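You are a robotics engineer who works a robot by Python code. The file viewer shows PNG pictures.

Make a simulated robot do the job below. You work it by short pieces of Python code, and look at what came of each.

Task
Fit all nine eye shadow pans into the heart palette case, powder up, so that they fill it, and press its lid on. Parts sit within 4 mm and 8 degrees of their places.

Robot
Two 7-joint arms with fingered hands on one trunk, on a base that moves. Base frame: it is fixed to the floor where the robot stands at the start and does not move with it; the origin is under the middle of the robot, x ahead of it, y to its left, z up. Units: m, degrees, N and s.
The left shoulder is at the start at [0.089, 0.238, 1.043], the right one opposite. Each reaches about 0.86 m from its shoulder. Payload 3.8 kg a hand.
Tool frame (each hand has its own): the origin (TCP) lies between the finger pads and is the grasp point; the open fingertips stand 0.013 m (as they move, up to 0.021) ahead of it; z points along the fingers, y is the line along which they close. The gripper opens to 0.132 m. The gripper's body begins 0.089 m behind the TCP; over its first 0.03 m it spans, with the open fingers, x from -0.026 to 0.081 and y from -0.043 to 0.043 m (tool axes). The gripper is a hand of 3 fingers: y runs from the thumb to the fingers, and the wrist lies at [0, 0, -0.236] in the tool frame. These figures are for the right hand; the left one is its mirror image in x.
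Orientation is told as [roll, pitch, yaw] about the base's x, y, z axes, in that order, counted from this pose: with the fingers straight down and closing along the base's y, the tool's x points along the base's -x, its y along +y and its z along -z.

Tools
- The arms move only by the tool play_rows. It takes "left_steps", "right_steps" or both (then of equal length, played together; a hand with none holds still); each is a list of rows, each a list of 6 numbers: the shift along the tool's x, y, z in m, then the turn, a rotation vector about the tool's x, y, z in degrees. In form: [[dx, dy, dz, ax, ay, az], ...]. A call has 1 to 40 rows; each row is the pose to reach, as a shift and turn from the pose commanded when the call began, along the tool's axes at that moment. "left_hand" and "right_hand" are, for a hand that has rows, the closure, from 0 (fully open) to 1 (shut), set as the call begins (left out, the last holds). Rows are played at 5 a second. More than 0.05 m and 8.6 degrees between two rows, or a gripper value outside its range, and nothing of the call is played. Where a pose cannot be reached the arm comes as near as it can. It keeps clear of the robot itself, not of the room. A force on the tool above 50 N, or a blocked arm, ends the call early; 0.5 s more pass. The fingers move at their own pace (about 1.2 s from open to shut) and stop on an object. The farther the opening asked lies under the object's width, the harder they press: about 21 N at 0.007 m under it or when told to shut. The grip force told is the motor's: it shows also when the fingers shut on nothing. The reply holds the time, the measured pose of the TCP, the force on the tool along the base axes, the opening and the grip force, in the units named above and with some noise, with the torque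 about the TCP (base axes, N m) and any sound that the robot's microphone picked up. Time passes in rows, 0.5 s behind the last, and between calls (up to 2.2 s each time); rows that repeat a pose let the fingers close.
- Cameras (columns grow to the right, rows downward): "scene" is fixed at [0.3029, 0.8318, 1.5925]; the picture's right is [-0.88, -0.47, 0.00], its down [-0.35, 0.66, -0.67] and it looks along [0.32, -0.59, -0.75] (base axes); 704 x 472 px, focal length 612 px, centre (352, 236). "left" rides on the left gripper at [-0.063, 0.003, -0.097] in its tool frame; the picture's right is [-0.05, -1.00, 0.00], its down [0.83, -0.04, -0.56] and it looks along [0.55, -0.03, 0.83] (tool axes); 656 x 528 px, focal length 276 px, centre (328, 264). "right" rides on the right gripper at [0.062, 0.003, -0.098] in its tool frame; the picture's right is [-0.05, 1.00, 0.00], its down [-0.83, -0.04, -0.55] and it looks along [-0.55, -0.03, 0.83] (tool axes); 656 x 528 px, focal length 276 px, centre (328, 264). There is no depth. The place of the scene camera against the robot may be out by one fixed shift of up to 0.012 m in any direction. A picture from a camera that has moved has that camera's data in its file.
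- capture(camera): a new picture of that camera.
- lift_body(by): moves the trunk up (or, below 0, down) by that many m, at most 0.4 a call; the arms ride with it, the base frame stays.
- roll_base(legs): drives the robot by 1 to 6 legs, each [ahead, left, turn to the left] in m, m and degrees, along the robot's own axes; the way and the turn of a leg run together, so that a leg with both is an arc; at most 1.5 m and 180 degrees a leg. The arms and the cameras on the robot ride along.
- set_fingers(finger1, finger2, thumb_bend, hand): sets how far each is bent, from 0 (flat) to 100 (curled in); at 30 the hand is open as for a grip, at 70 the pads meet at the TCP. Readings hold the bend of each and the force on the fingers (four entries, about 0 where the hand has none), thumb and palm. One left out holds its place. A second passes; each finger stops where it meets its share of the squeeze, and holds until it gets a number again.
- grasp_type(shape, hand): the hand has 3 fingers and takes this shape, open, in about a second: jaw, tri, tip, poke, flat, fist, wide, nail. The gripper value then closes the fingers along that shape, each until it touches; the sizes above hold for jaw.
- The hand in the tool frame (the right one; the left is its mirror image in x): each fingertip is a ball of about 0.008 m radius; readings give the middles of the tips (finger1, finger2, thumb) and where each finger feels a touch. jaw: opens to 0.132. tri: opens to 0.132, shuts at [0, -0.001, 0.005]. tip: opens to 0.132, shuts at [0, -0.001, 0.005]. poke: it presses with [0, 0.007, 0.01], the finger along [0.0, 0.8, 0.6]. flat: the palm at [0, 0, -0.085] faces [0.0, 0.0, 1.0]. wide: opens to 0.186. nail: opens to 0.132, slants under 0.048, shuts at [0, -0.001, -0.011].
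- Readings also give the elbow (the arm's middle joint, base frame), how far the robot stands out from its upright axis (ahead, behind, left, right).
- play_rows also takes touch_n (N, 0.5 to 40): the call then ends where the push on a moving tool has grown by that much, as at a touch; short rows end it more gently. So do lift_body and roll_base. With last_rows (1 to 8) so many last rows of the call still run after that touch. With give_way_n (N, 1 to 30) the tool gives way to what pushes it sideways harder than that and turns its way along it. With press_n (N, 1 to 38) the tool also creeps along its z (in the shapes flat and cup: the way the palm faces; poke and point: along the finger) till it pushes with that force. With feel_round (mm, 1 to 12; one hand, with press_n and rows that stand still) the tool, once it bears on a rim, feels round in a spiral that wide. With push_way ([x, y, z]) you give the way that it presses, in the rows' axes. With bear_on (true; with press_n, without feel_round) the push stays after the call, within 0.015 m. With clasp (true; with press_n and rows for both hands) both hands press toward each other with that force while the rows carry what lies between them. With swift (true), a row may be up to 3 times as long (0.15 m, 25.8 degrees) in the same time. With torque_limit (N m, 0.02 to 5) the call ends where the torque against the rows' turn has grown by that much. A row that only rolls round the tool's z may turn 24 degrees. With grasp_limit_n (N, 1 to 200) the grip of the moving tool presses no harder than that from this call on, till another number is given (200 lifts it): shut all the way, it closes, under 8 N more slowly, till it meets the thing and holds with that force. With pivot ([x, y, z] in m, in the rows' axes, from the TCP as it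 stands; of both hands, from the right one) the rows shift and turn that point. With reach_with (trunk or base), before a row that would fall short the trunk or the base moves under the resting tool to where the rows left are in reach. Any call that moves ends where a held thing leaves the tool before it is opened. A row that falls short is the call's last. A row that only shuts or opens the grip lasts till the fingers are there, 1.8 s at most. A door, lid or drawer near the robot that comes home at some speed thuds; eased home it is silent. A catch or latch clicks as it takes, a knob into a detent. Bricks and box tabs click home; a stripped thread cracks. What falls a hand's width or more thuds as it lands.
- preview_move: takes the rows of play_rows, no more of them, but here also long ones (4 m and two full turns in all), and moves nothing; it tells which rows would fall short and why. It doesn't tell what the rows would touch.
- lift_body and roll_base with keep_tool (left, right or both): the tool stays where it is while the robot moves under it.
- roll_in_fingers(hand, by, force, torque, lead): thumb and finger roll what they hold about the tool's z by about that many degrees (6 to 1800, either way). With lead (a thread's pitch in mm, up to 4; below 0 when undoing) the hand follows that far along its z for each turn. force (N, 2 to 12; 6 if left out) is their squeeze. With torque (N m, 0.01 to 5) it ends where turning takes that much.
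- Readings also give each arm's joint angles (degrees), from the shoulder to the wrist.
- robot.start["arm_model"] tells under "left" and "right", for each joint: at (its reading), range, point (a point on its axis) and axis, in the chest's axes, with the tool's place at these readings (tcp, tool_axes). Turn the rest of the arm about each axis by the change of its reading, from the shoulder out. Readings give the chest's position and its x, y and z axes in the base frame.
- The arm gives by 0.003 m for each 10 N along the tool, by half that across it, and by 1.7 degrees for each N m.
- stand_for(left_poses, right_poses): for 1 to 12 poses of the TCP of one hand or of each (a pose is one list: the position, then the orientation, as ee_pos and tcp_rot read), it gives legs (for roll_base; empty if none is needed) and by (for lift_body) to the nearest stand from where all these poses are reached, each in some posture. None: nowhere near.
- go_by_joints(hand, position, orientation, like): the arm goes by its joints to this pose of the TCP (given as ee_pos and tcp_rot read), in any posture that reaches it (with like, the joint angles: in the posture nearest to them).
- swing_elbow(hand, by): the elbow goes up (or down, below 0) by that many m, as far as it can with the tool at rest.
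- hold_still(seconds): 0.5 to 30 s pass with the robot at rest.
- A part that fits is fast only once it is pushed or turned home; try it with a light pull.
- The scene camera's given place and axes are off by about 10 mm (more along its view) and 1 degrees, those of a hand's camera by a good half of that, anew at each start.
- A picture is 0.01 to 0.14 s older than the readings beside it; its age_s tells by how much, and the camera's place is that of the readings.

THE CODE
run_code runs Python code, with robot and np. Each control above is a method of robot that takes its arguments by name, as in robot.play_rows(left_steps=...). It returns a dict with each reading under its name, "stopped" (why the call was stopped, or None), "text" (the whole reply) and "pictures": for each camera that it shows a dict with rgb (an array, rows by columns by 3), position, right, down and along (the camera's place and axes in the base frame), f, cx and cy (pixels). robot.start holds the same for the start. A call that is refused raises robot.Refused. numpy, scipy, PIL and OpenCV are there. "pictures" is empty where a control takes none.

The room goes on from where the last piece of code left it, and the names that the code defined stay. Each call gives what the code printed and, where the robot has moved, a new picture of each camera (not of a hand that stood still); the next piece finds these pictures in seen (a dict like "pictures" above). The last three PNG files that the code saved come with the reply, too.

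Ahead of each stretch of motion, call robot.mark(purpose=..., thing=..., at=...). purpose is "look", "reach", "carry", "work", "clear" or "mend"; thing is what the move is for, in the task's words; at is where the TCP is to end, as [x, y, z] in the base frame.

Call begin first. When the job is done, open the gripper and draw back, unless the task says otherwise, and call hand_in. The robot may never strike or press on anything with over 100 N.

Request:
begin()

```text
The code runs in /workdir/runs/start0.
t: 0.0
left_ee_pos: [0.2906, 0.4091, 1.0625]
left_tcp_rot: [0.1, 0.0, -0.1]
left_ft_force: [-1.4, -0.4, 0.4]
left_wrist_torque: [0.0, -0.01, -0.01]
left_opening: 0.1316
left_gripper_force: 0.1
left_shape: jaw
left_bend: [30.0, 30.0, 30.0]
left_finger forces: [0.1, 0.0, 0.0, 0.1, 0.0, 0.1]
left_fingertips: [[-0.0117, 0.0736, 0.0049], [0.0119, 0.0741, 0.0045], [-0.0001, -0.0754, 0.004]]
left_joint angles: [76.3, 146.2, -30.7, 118.8, -41.7, 93.8, -74.9]
left_elbow: [0.0, 0.466, 1.2563]
right_ee_pos: [0.3725, 0.0173, 1.0046]
right_tcp_rot: [-0.1, 0.1, 0.0]
right_ft_force: [-0.4, 0.4, 0.2]
right_wrist_torque: [0.0, -0.02, -0.01]
right_opening: 0.132
right_gripper_force: 0.0
right_shape: jaw
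right_bend: [30.0, 30.0, 30.0]
right_finger forces: [0.0, 0.0, 0.0, 0.0, 0.1, 0.0]
right_fingertips: [[0.0119, 0.0743, 0.0045], [-0.0119, 0.0738, 0.0047], [-0.0002, -0.0754, 0.0034]]
right_joint angles: [124.3, 35.5, -50.1, 107.1, 107.2, -112.6, 14.3]
right_elbow: [0.4101, -0.2527, 1.1198]
trunk travel left (down, up): [-0.35, 0.132]
robot x, y, heading: [0.0048, -0.0017, 0.1]
stands out: [0.476, 0.28, 0.541, 0.32]
chest position: [0.0464, -0.0002, 1.0483]
chest axes: [[0.874, 0.0, -0.4859], [0.0, 1.0, 0.0], [0.4859, 0.0, 0.874]]
at 0 s; pictures: scene, right, left
```

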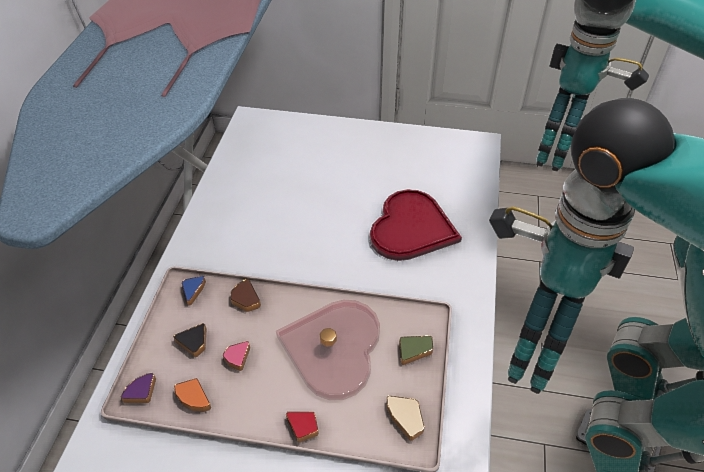

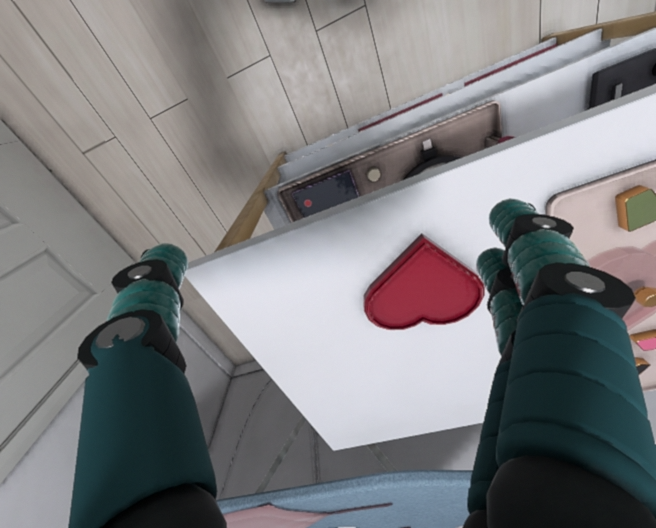

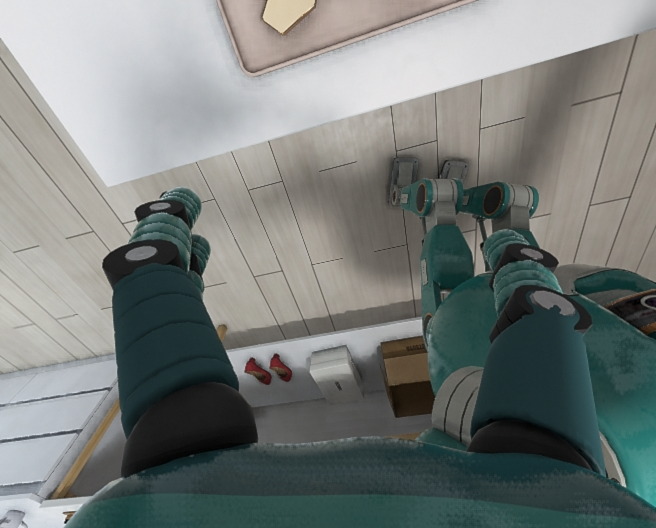

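```python
from PIL import Image
import cv2, json
print(robot.start.keys())
for k,v in robot.start['pictures'].items():
    print(k,{a:(b if a!='rgb' else b.shape) for a,b in v.items()})
print(robot.start['arm_model'])
P0=robot.start['pictures']
def save(img,name,crop=None,s=1):
    im=Image.fromarray(np.asarray(img).astype(np.uint8))
    if crop: im=im.crop(crop)
    if s!=1: im=im.resize((int(im.width*s),int(im.height*s)),Image.LANCZOS)
    im.save(name)
save(P0['scene']['rgb'],'a.png',(90,250,470,472),4)
save(P0['scene']['rgb'],'b.png',(350,170,480,280),8)
save(P0['right']['rgb'],'c.png',(340,160,656,400),4)
import os;print(os.listdir('.'))
```

```text
dict_keys(['stopped', 'text', 't', 'left_ee_pos', 'left_tcp_rot', 'left_ft_force', 'left_wrist_torque', 'left_opening', 'left_gripper_force', 'left_shape', 'left_bend', 'left_finger forces', 'left_fingertips', 'left_joint angles', 'left_elbow', 'right_ee_pos', 'right_tcp_rot', 'right_ft_force', 'right_wrist_torque', 'right_opening', 'right_gripper_force', 'right_shape', 'right_bend', 'right_finger forces', 'right_fingertips', 'right_joint angles', 'right_elbow', 'trunk travel left (down, up)', 'robot x, y, heading', 'stands out', 'chest position', 'chest axes', 'pictures', 'arm_model'])
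scene {'position': array([0.3029, 0.8318, 1.5925]), 'right': array([-0.8809, -0.4733,  0.    ]), 'down': array([-0.353 ,  0.6571, -0.6661]), 'along': array([ 0.3153, -0.5867, -0.7459]), 'f': 611.7, 'cx': 352.0, 'cy': 236.0, 'age_s': 0.089, 'rgb': (472, 704, 3)}
right {'position': array([0.3085, 0.0203, 1.1015]), 'right': array([0.0527, 0.9986, 0.    ]), 'down': array([ 0.8307, -0.0439,  0.555 ]), 'along': array([ 0.5542, -0.0292, -0.8319]), 'f': 276.2, 'cx': 328.0, 'cy': 264.0, 'age_s': 0.025, 'rgb': (528, 656, 3)}
left {'position': array([0.3544, 0.4111, 1.1581]), 'right': array([ 5.180e-02, -9.987e-01,  9.000e-04]), 'down': array([-0.8308, -0.0425,  0.5551]), 'along': array([-0.5542, -0.0295, -0.8318]), 'f': 276.2, 'cx': 328.0, 'cy': 264.0, 'age_s': 0.031, 'rgb': (528, 656, 3)}
{'left': {'at': [76.34, 146.16, -30.66, 118.79, -41.67, 93.76, -74.88], 'range': [[-66.0, 170.0], [-23.0, 147.0], [-147.0, 147.0], [2.0, 144.0], [-164.0, 164.0], [-115.0, 115.0], [-172.0, 172.0]], 'point': [[0.02, 0.1739, 0.0], [0.0398, 0.2383, 0.0149], [-0.0193, 0.3059, 0.0508], [-0.1398, 0.4662, 0.1585], [-0.0701, 0.4608, 0.2296], [0.0938, 0.4081, 0.336], [0.1206, 0.4081, 0.2879]], 'axis': [[0.0, -0.9553, -0.2955], [0.2362, -0.2872, 0.9283], [0.6111, -0.6989, -0.3717], [0.5294, 0.7099, -0.4645], [-0.81, 0.2603, -0.5255], [0.2278, 0.9654, 0.127], [-0.486, -0.0003, 0.874]], 'slides': [False, False, False, False, False, False, False], 'tcp': [0.2087, 0.4082, 0.1294], 'tool_axes': [[-0.874, 0.0, -0.486], [-0.0001, 1.0, 0.0003], [0.486, 0.0003, -0.874]]}, 'right': {'at': [124.35, 35.51, -50.09, 107.05, 107.17, -112.57, 14.33], 'range': [[-66.0, 170.0], [-23.0, 147.0], [-147.0, 147.0], [2.0, 144.0], [-164.0, 164.0], [-115.0, 115.0], [-172.0, 172.0]], 'point': [[0.02, -0.1739, 0.0], [0.0368, -0.2335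, 0.0305], [0.1126, -0.2472, 0.089], [0.2847, -0.2529, 0.2379], [0.2687, -0.1639, 0.28], [0.1907, 0.0171, 0.3256], [0.2174, 0.0171, 0.2775]], 'axis': [[0.0, -0.9553, 0.2955], [0.5642, -0.244, -0.7887], [0.7838, -0.1421, 0.6046], [-0.5993, -0.4283, 0.6763], [-0.3856, 0.8948, 0.225], [0.8472, 0.2467, 0.4705], [0.4855, 0.0001, -0.8743]], 'slides': [False, False, False, False, False, False, False], 'tcp': [0.3055, 0.0172, 0.1189], 'tool_axes': [[-0.8743, 0.0007, -0.4855], [0.0006, 1.0, 0.0004], [0.4855, 0.0001, -0.8743]]}}
['now.json', '.link', '.new', 'a.png', '.mark', 'c.png', '.shown', 'printed.txt', 'pics', 'b.png']
at 0 s; pictures: a.png, b.png, c.png
```

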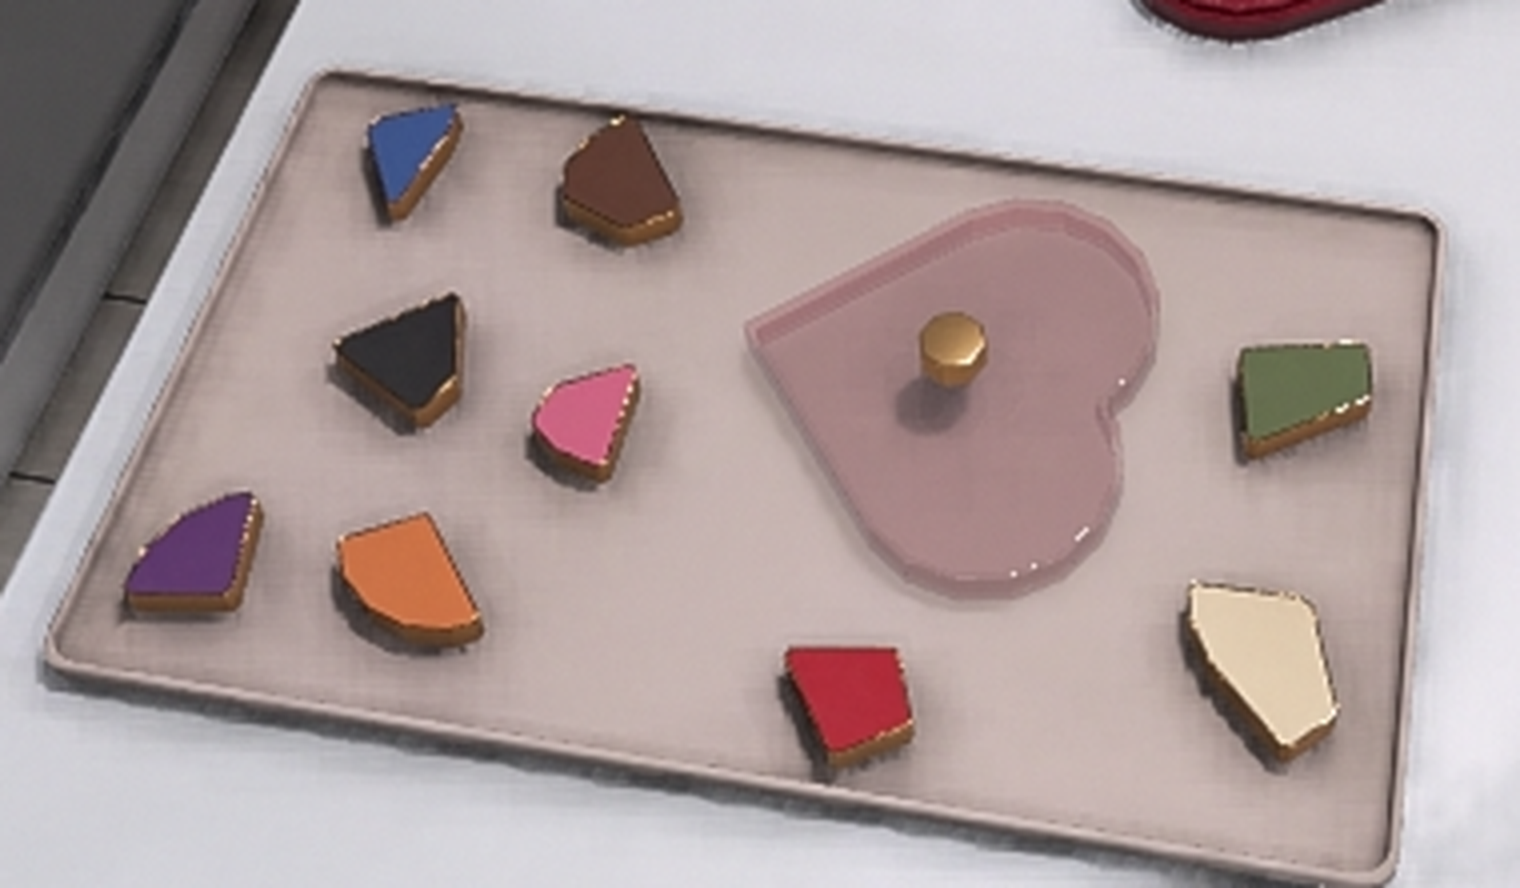

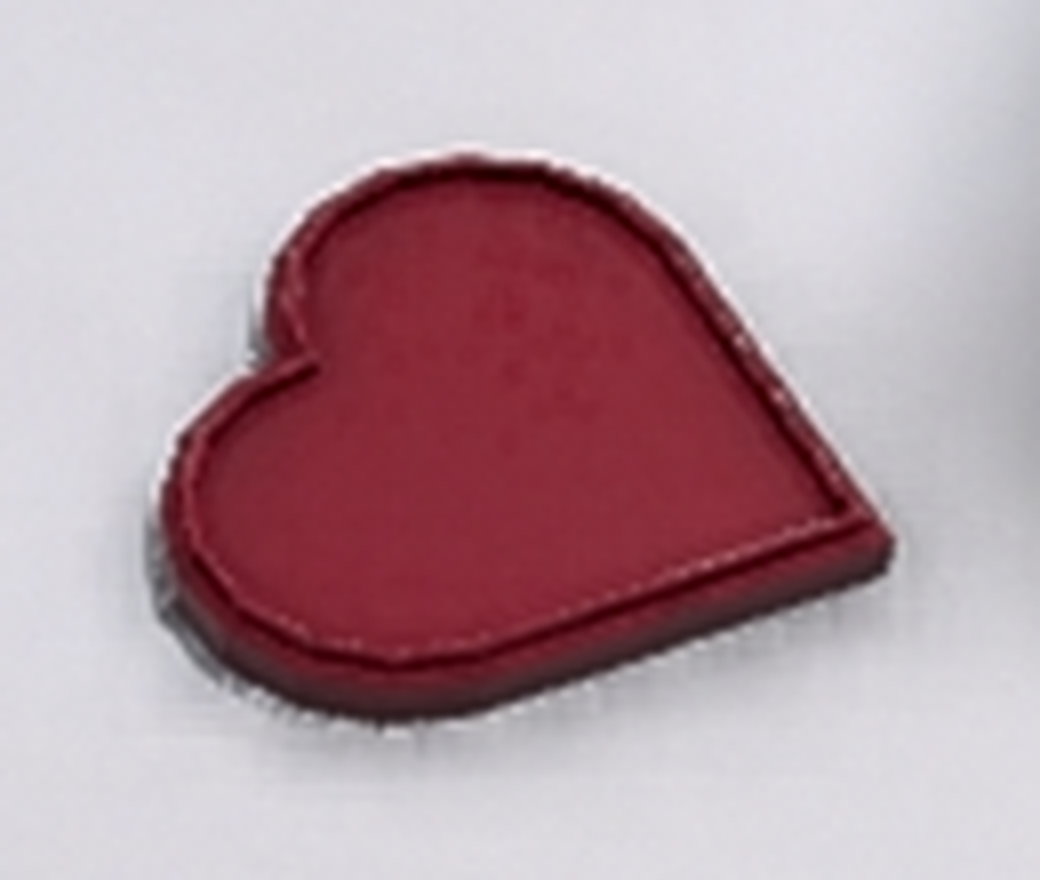

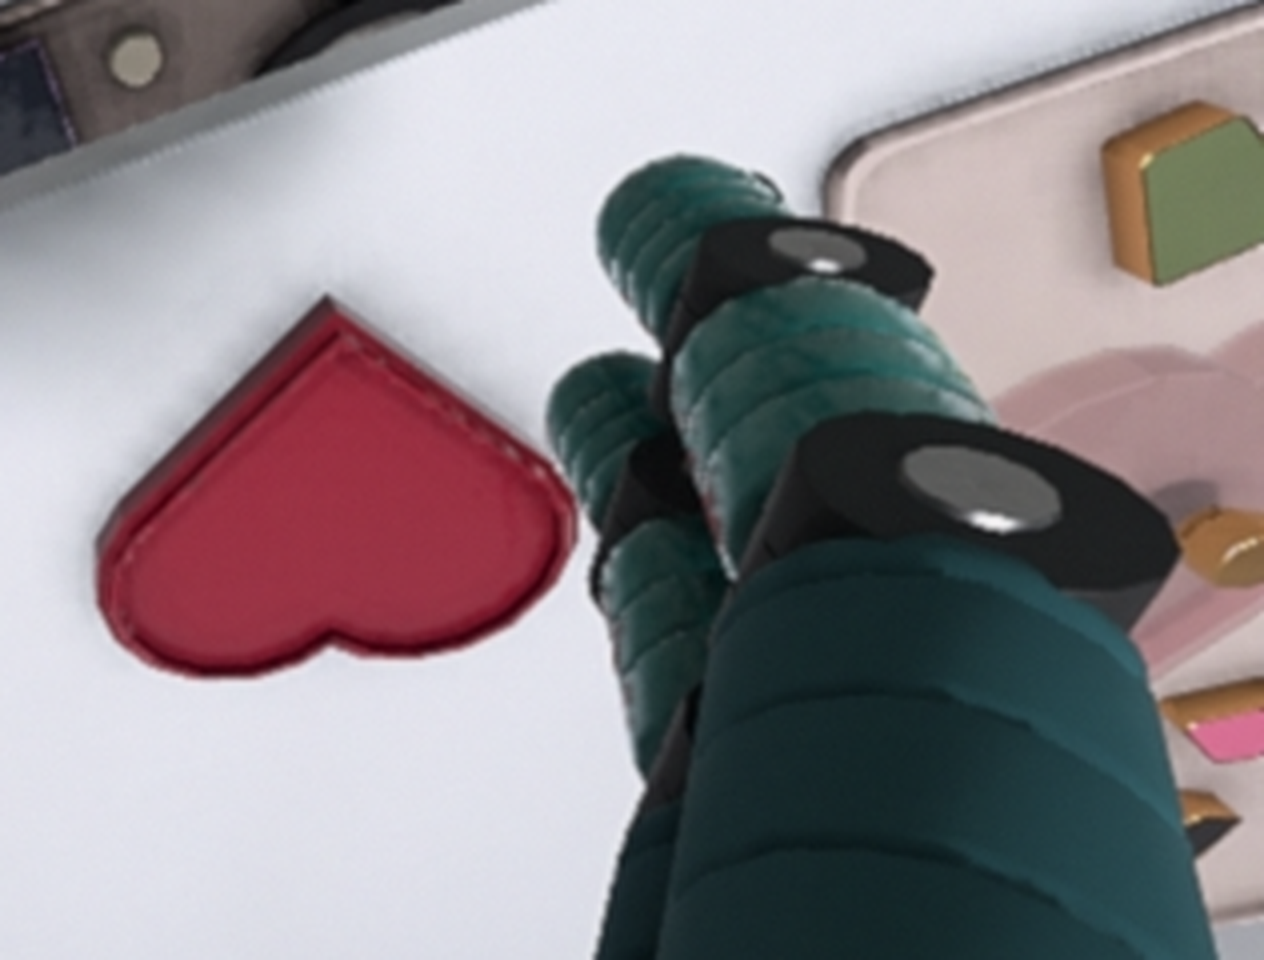

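```python
import time
def avgcap(cam,n=8):
    ps=[robot.capture(camera=cam)['pictures'][cam] for i in range(n)]
    p=dict(ps[0]); p['rgb']=np.mean([q['rgb'].astype(float) for q in ps],0)
    for k in ['position','right','down','along']:
        p[k]=np.mean([q[k] for q in ps],0)
    return p,ps
t=time.time()
S0,ps=avgcap('scene',10); print(time.time()-t, np.std([q['rgb'].astype(float) for q in ps],0).mean())
R0,ps=avgcap('right',6); print([q['position'] for q in ps])
L0,ps=avgcap('left',6)
def ray(p,uv):
    d=p['along']+p['right']*(uv[0]-p['cx'])/p['f']+p['down']*(uv[1]-p['cy'])/p['f']
    return d/np.linalg.norm(d)
def onz(p,uv,z):
    d=ray(p,uv); return p['position']+d*(z-p['position'][2])/d[2]
def proj(p,X):
    X=np.asarray(X,float)-p['position']; z=X@p['along']
    return np.stack([p['cx']+p['f']*(X@p['right'])/z,p['cy']+p['f']*(X@p['down'])/z],-1)
def tri(obs):
    A=np.zeros((3,3));b=np.zeros(3)
    for p,uv in obs:
        d=ray(p,uv);M=np.eye(3)-np.outer(d,d);A+=M;b+=M@p['position']
    X=np.linalg.solve(A,b)
    return X,[np.round(proj(p,X)-uv,1) for p,uv in obs]
print(tri([(S0,(461.5,241.5)),(R0,(422,234))]))
print(tri([(S0,(501,133.5)),(R0,(186,266))]))
print(tri([(S0,(237.5,107)),(R0,(333,450))]))
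print(tri([(S0,(328,337)),(R0,(648,298))]))
print(tri([(S0,(411,436)),(L0,(283,33))]))
save(S0['rgb'],'a.png',None,2)
save(R0['rgb'],'b.png',None,2)
save(L0['rgb'],'c.png',None,2)
```

```text
6.713251113891602 0.7060274808316644
[array([0.3085, 0.0203, 1.1015]), array([0.3085, 0.0203, 1.1015]), array([0.3085, 0.0203, 1.1015]), array([0.3085, 0.0203, 1.1015]), array([0.3085, 0.0203, 1.1015]), array([0.3085, 0.0203, 1.1015])]
(array([0.46875121, 0.12759379, 0.79884975]), [array([-1.2, -1.2]), array([ 0.6, -2.4])])
(array([ 0.50050576, -0.17496776,  0.80511367]), [array([0.2, 0.5]), array([-0.4,  0.8])])
(array([ 1.03104288, -0.00449627,  0.80143273]), [array([-0.2, -1.5]), array([ 0.7, -1.5])])
(array([0.56395197, 0.42116081, 0.82857515]), [array([-0.4, -0.4]), array([ 0.2, -0.6])])
(array([0.40017384, 0.46496287, 0.74564014]), [array([2.3, 1.2]), array([-0.3, -4.3])])
at 0 s; pictures: a.png, b.png, c.png
```

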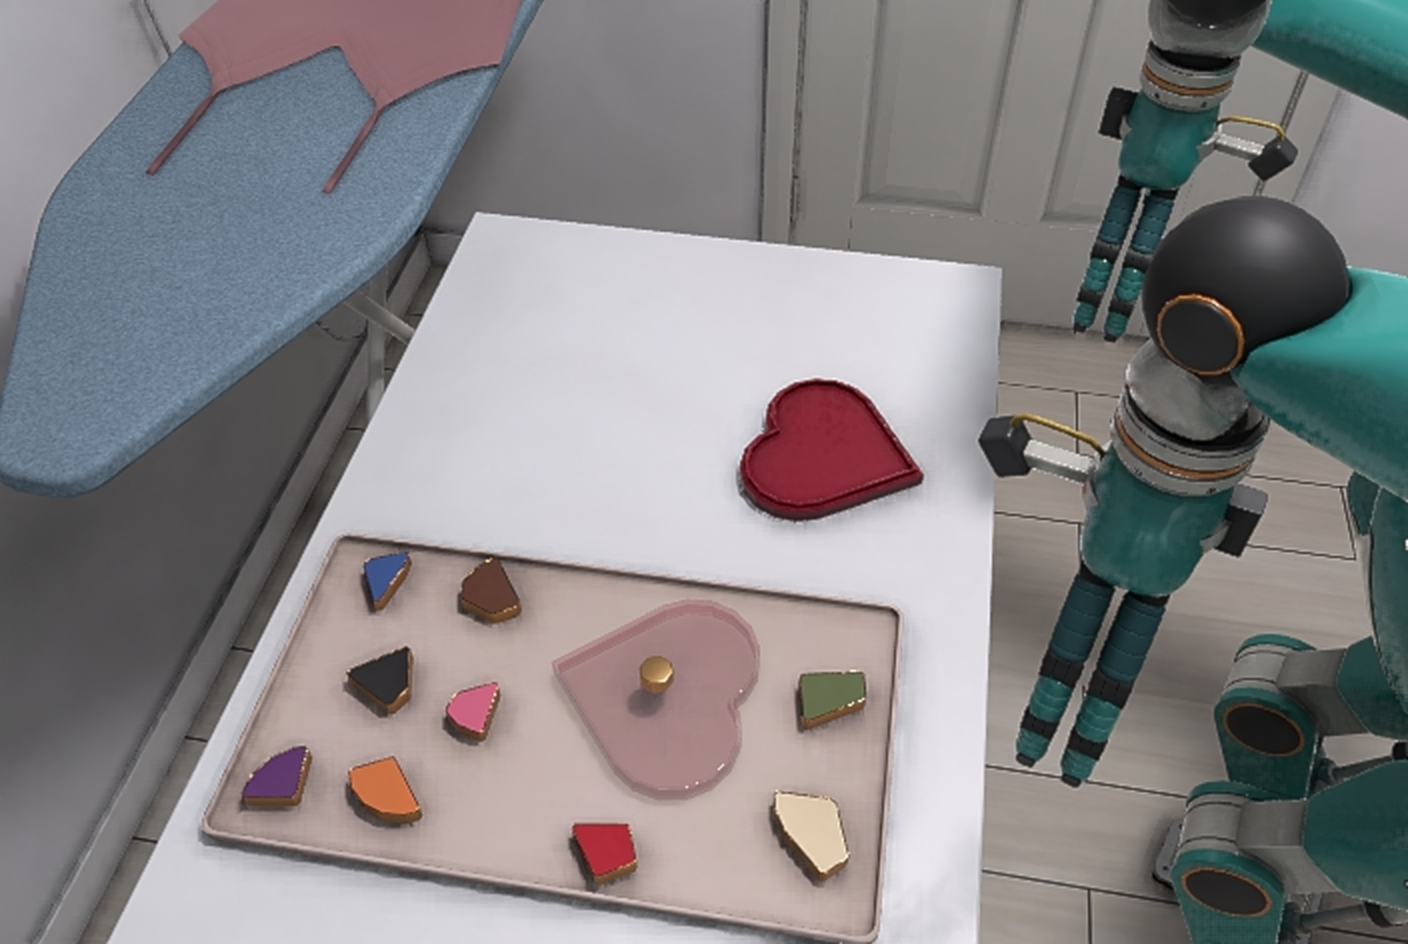

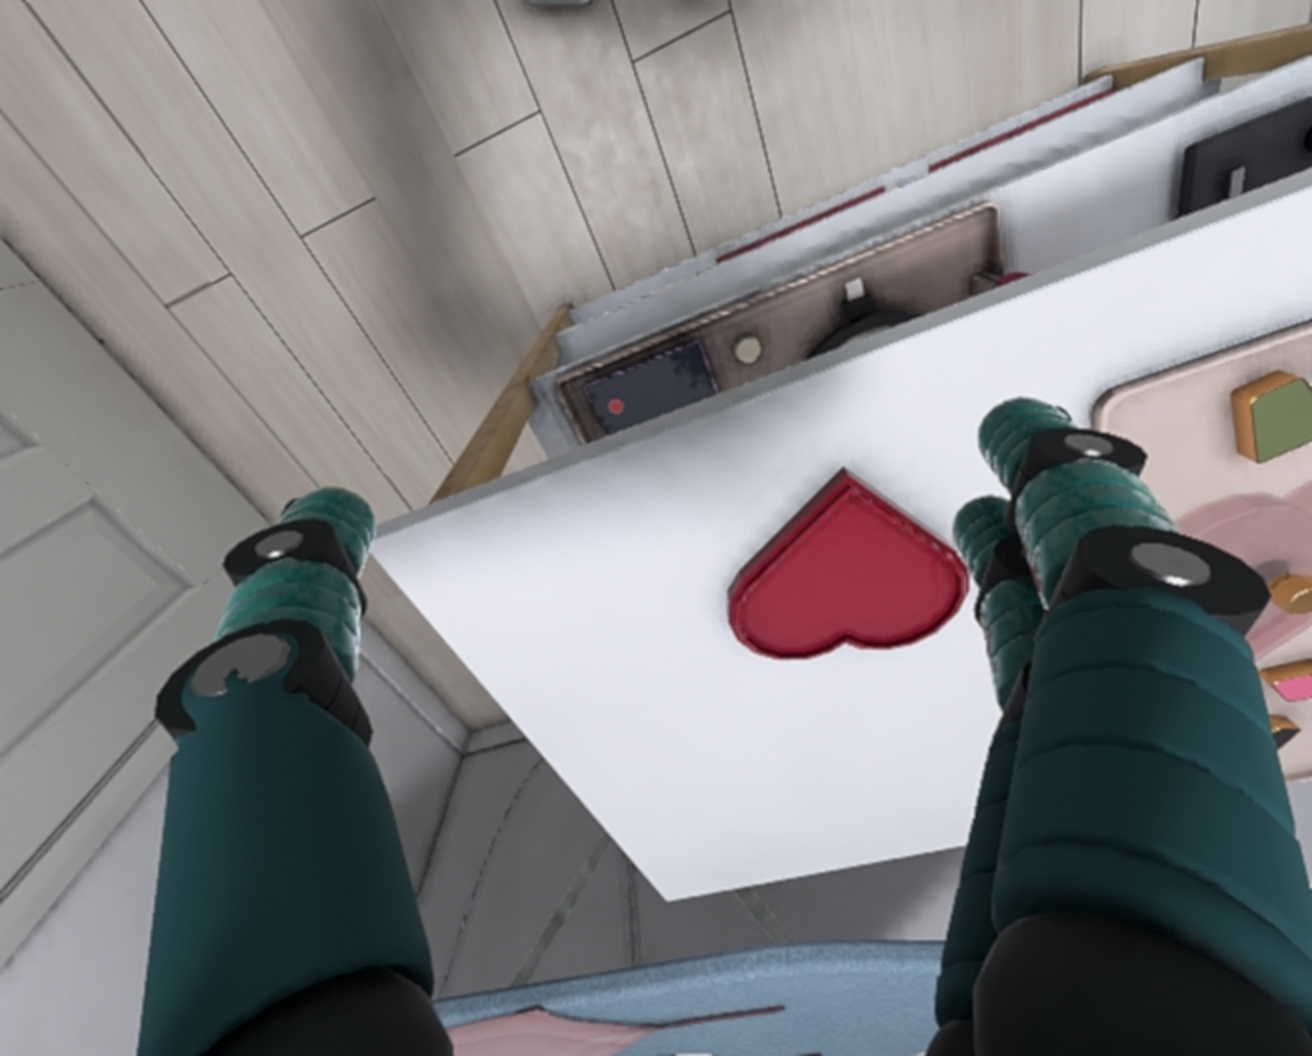

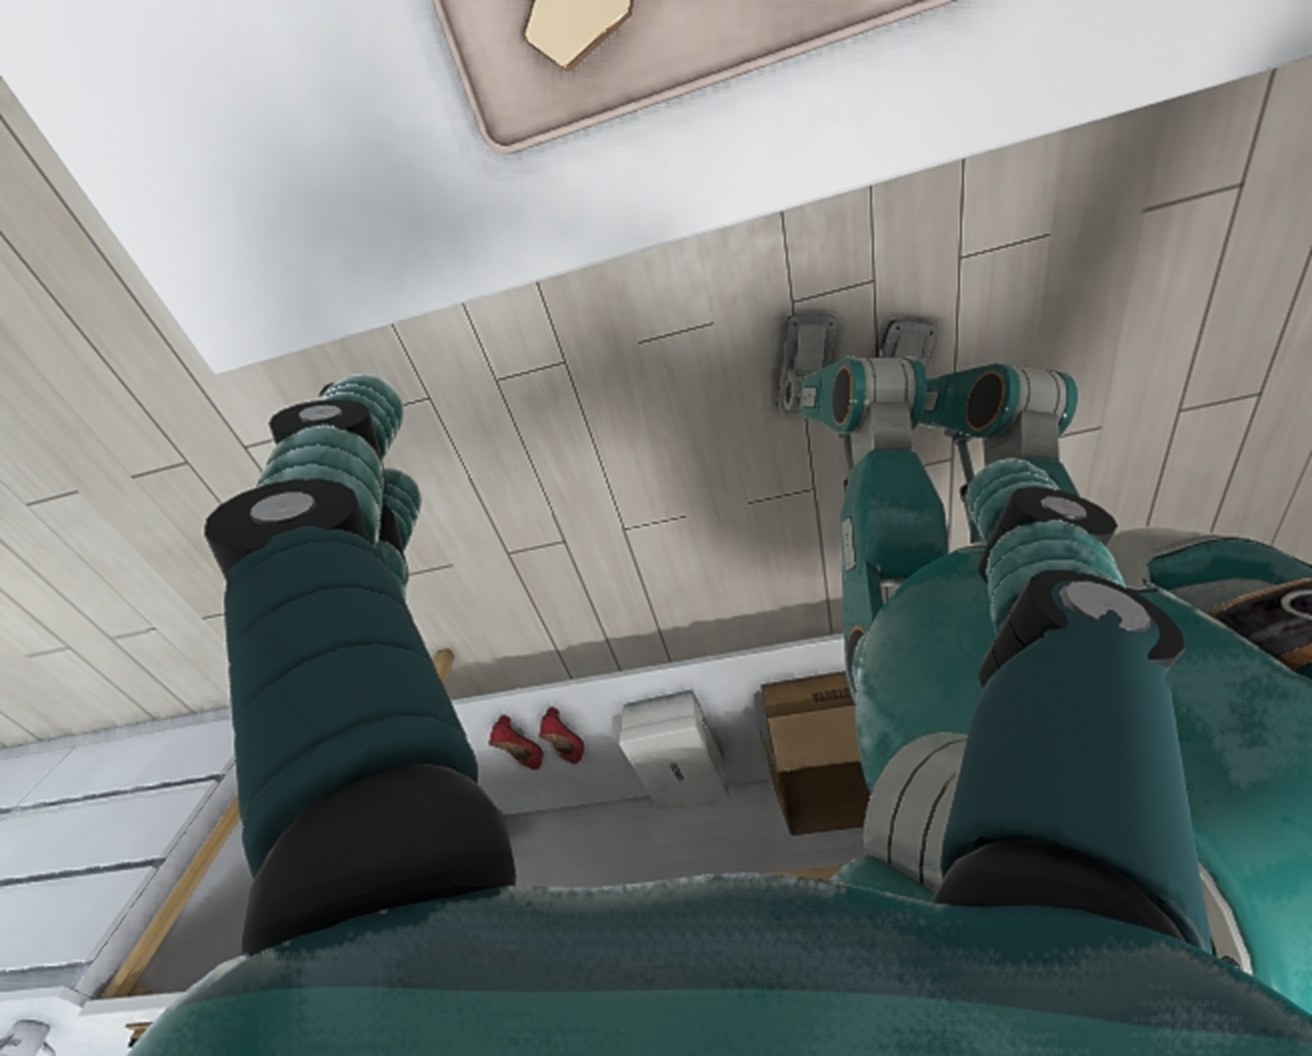

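```python
def rect(p,z,x0,x1,y0,y1,res=0.0005,interp=cv2.INTER_CUBIC):
    # top view: image right = +x, image up = +y
    xs=np.arange(x0,x1,res); ys=np.arange(y1,y0,-res)
    X,Y=np.meshgrid(xs,ys); W=np.stack([X,Y,np.full_like(X,z)],-1)
    uv=proj(p,W).astype(np.float32)
    return np.clip(cv2.remap(np.asarray(p['rgb']).astype(np.float32),uv[...,0]-0.5,uv[...,1]-0.5,interp),0,255).astype(np.uint8)
def grid(im,x0,x1,y0,y1,res,step=0.05):
    im=im.copy()
    for x in np.arange(np.ceil(x0/step)*step,x1,step):
        u=int(round((x-x0)/res)); cv2.line(im,(u,0),(u,12),(0,0,0),1); cv2.putText(im,'%.2f'%x,(u+2,24),0,0.45,(0,0,0),1)
    for y in np.arange(np.ceil(y0/step)*step,y1,step):
        v=int(round((y1-y)/res)); cv2.line(im,(0,v),(12,v),(0,0,0),1); cv2.putText(im,'%.2f'%y,(14,v+4),0,0.45,(0,0,0),1)
    return im
b=(0.3,0.92,0.02,0.72)
save(grid(rect(S0,0.812,*b),*b,0.0005),'a.png')
save(grid(rect(R0,0.812,*b),*b,0.0005),'b.png')
save(grid(rect(L0,0.812,*b),*b,0.0005),'c.png')
```

```text
at 0 s; pictures: a.png, b.png, c.png
```

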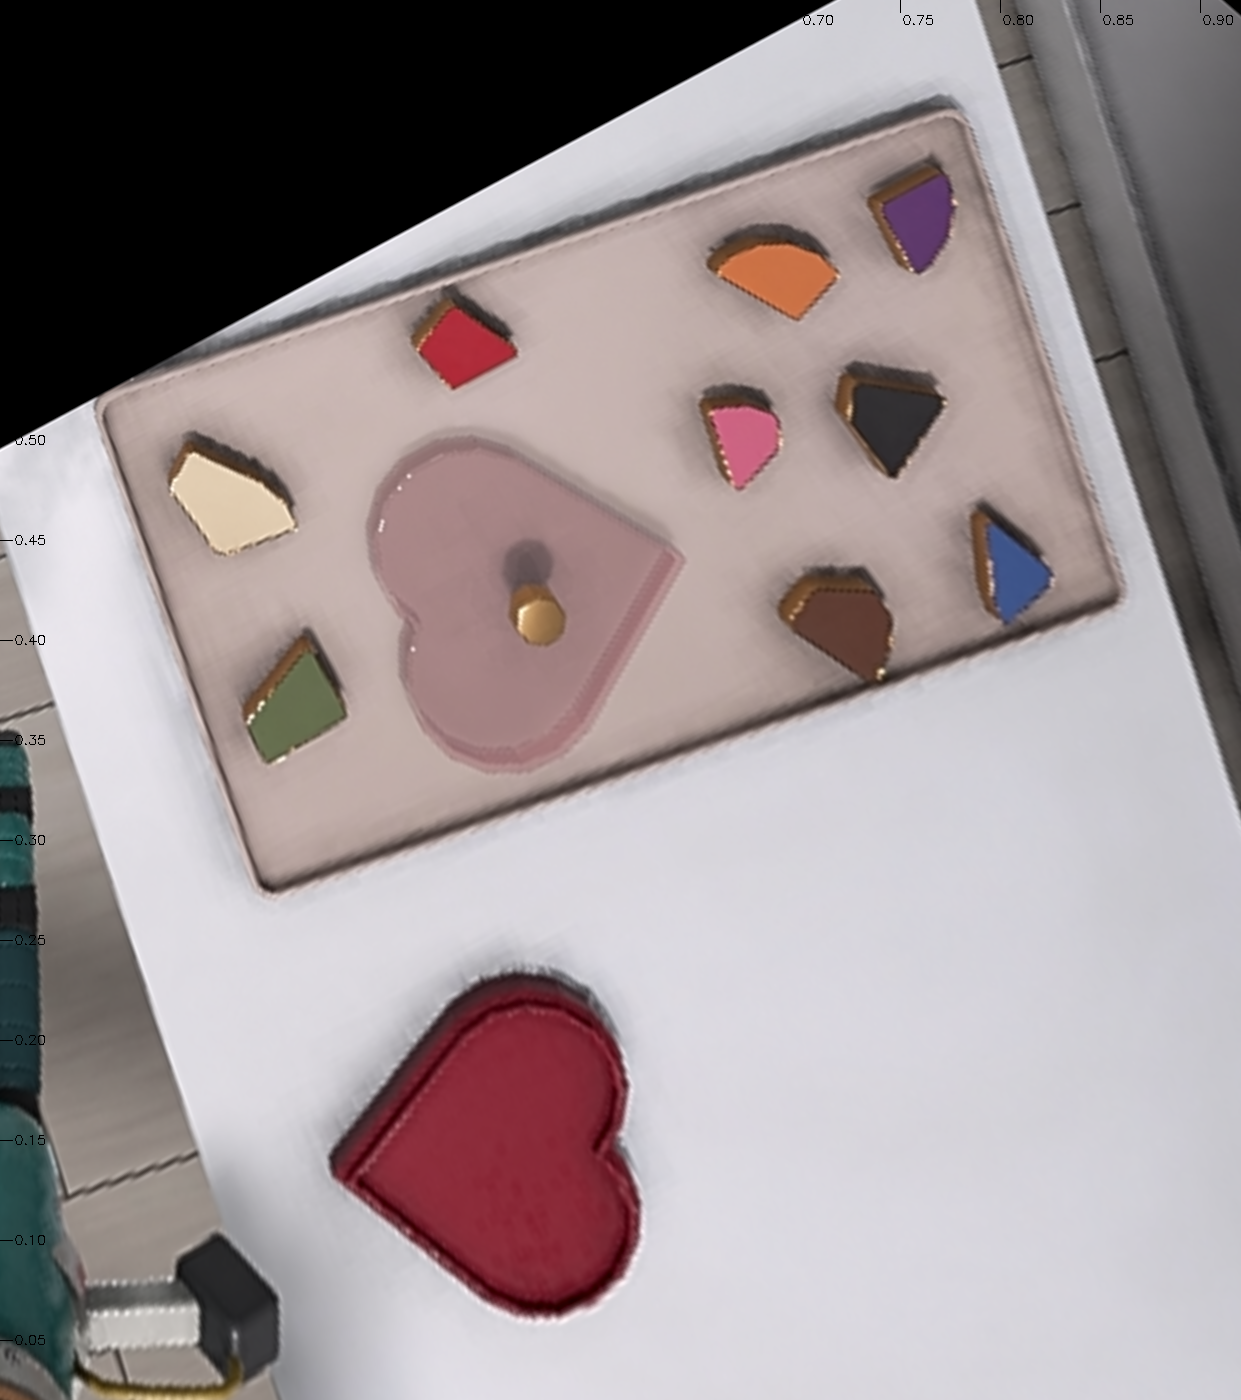

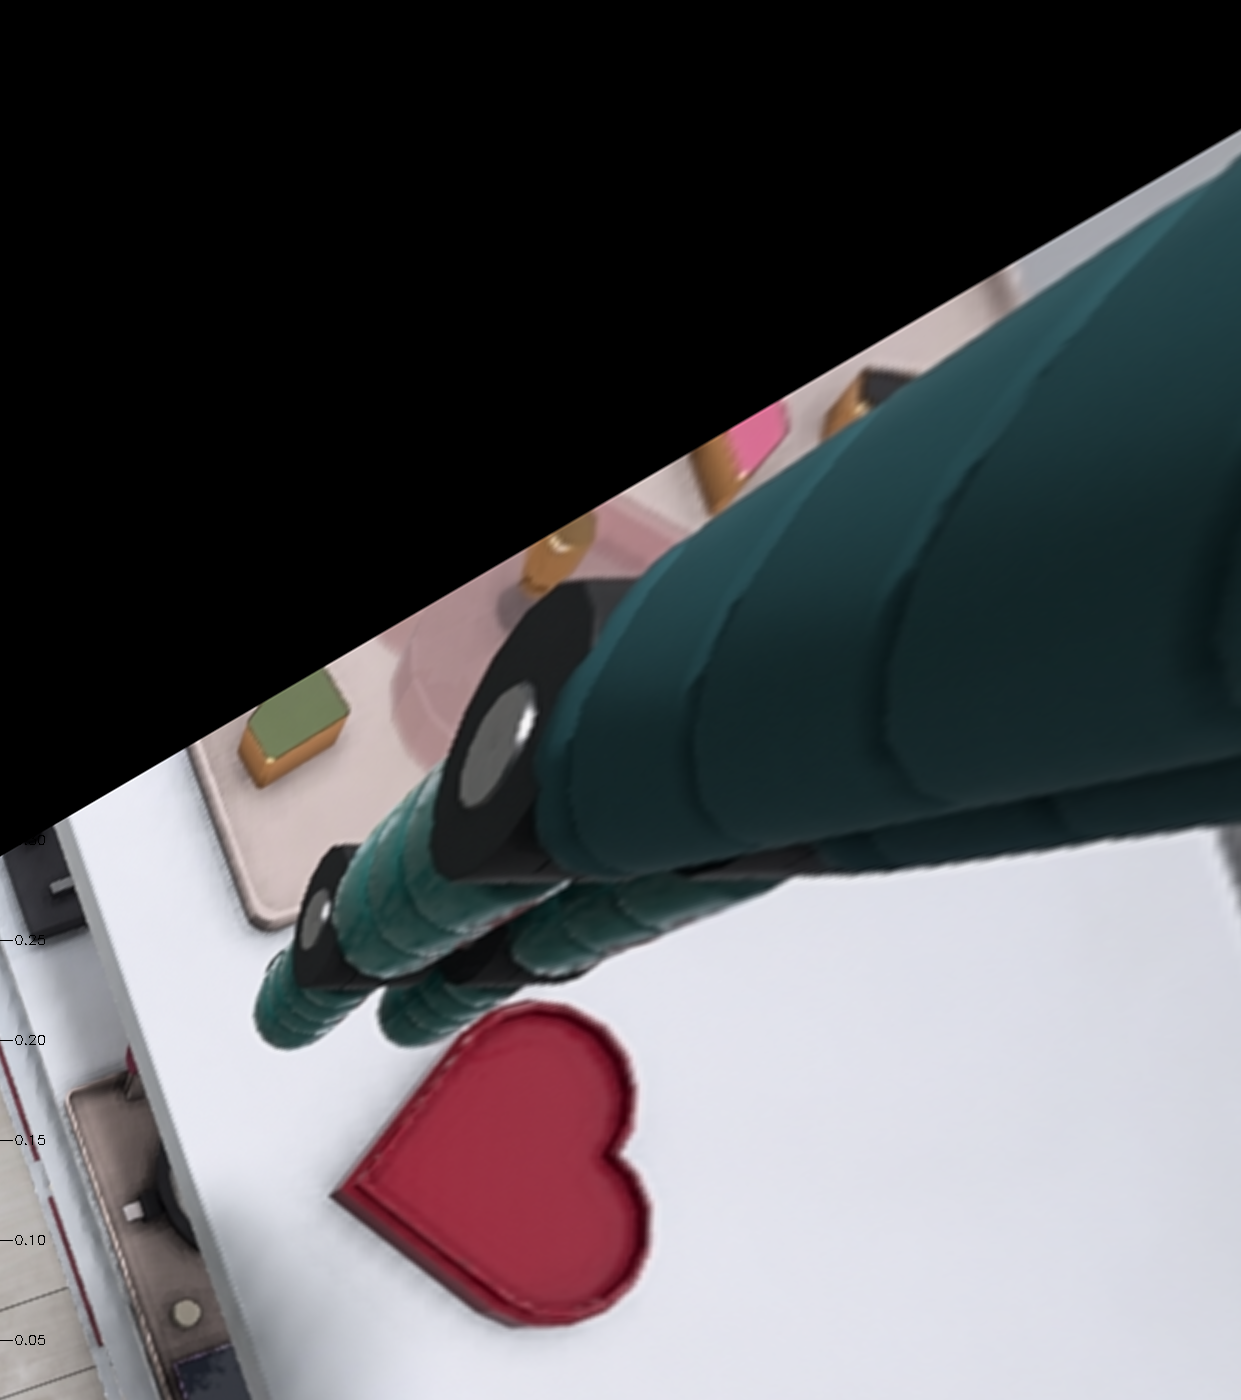

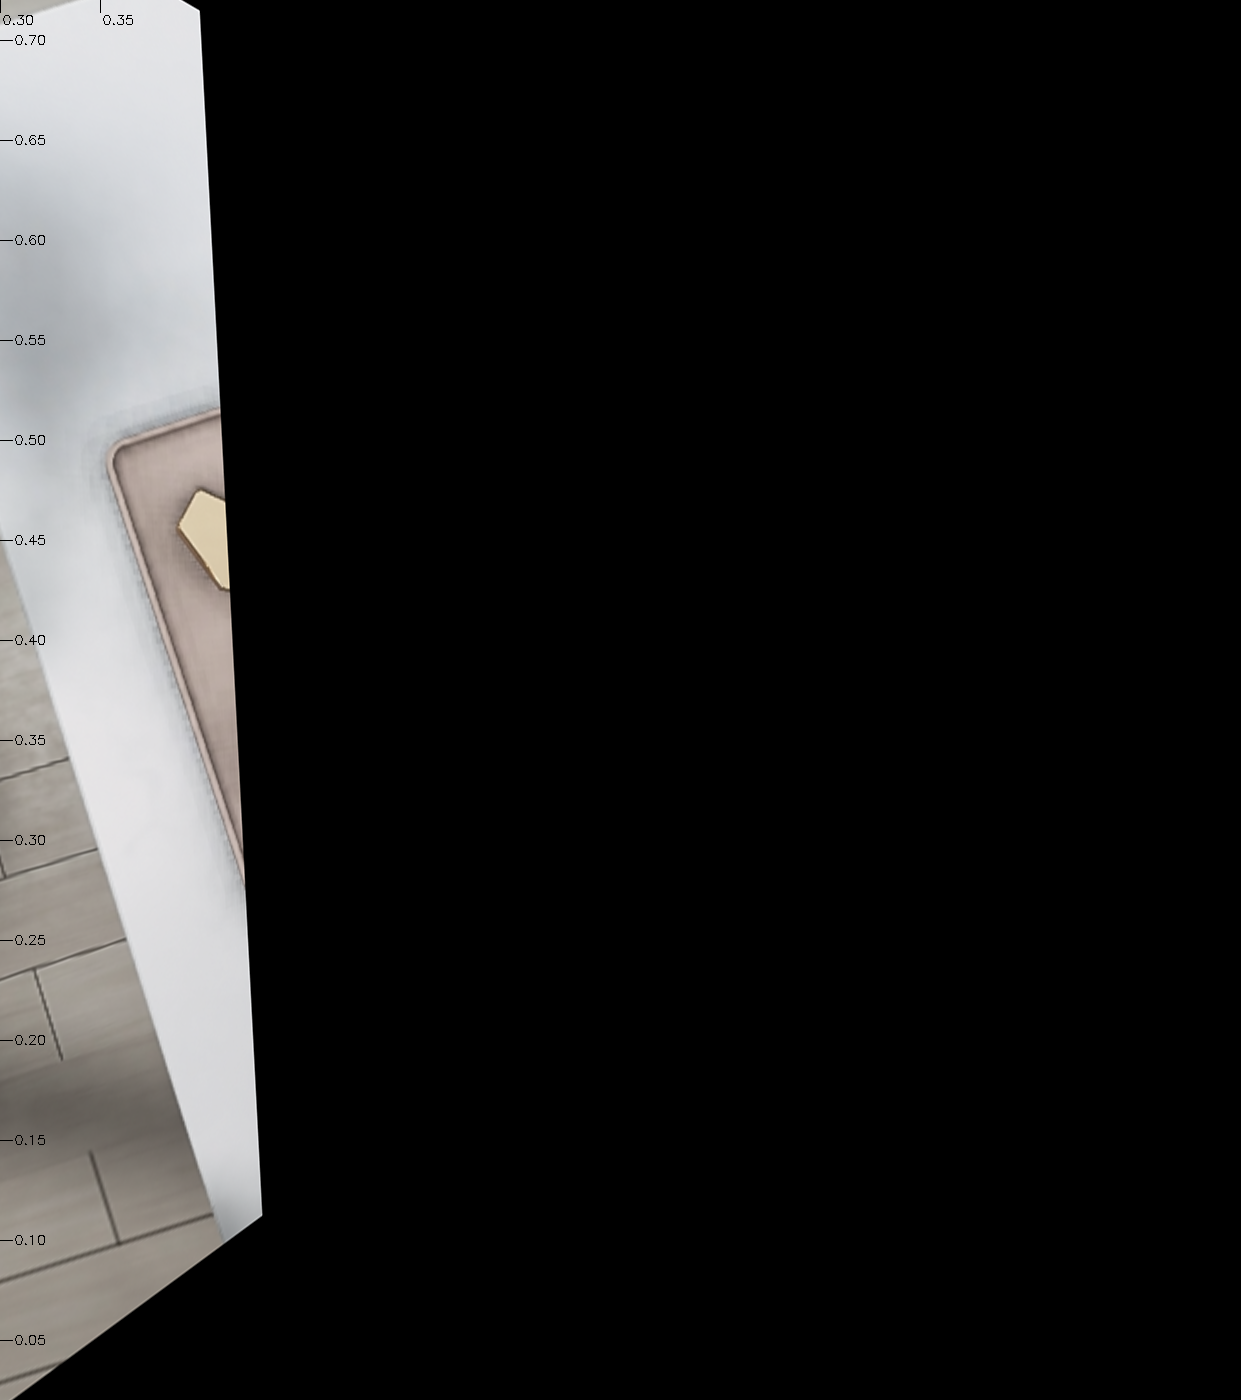

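```python
C0={'cream':(0.416,0.469),'green':(0.449,0.365),'red':(0.532,0.546),'orange':(0.688,0.583),'purple':(0.759,0.610),'pink':(0.672,0.500),'black':(0.747,0.508),'brown':(0.722,0.405),'blue':(0.807,0.433)}
def tile(p,z,cs,h=0.04,res=0.0002):
    ims=[]
    for n,c in cs.items():
        im=rect(p,z,c[0]-h,c[0]+h-1e-9,c[1]-h+1e-9,c[1]+h,res,cv2.INTER_LANCZOS4)[:int(2*h/res),:int(2*h/res)].copy()
        cv2.putText(im,n,(5,15),0,0.5,(0,0,0),1); ims.append(im)
    return ims
ims=tile(S0,0.812,C0)
save(np.vstack([np.hstack(ims[i*3:i*3+3]) for i in range(3)]),'a.png')
b=(0.45,0.64,0.04,0.25)
save(grid(rect(S0,0.806,*b,0.0002),*b,0.0002,0.02),'b.png')
save(grid(rect(R0,0.806,*b,0.0002),*b,0.0002,0.02),'c.png')
```

```text
at 0 s; pictures: a.png, b.png, c.png
```

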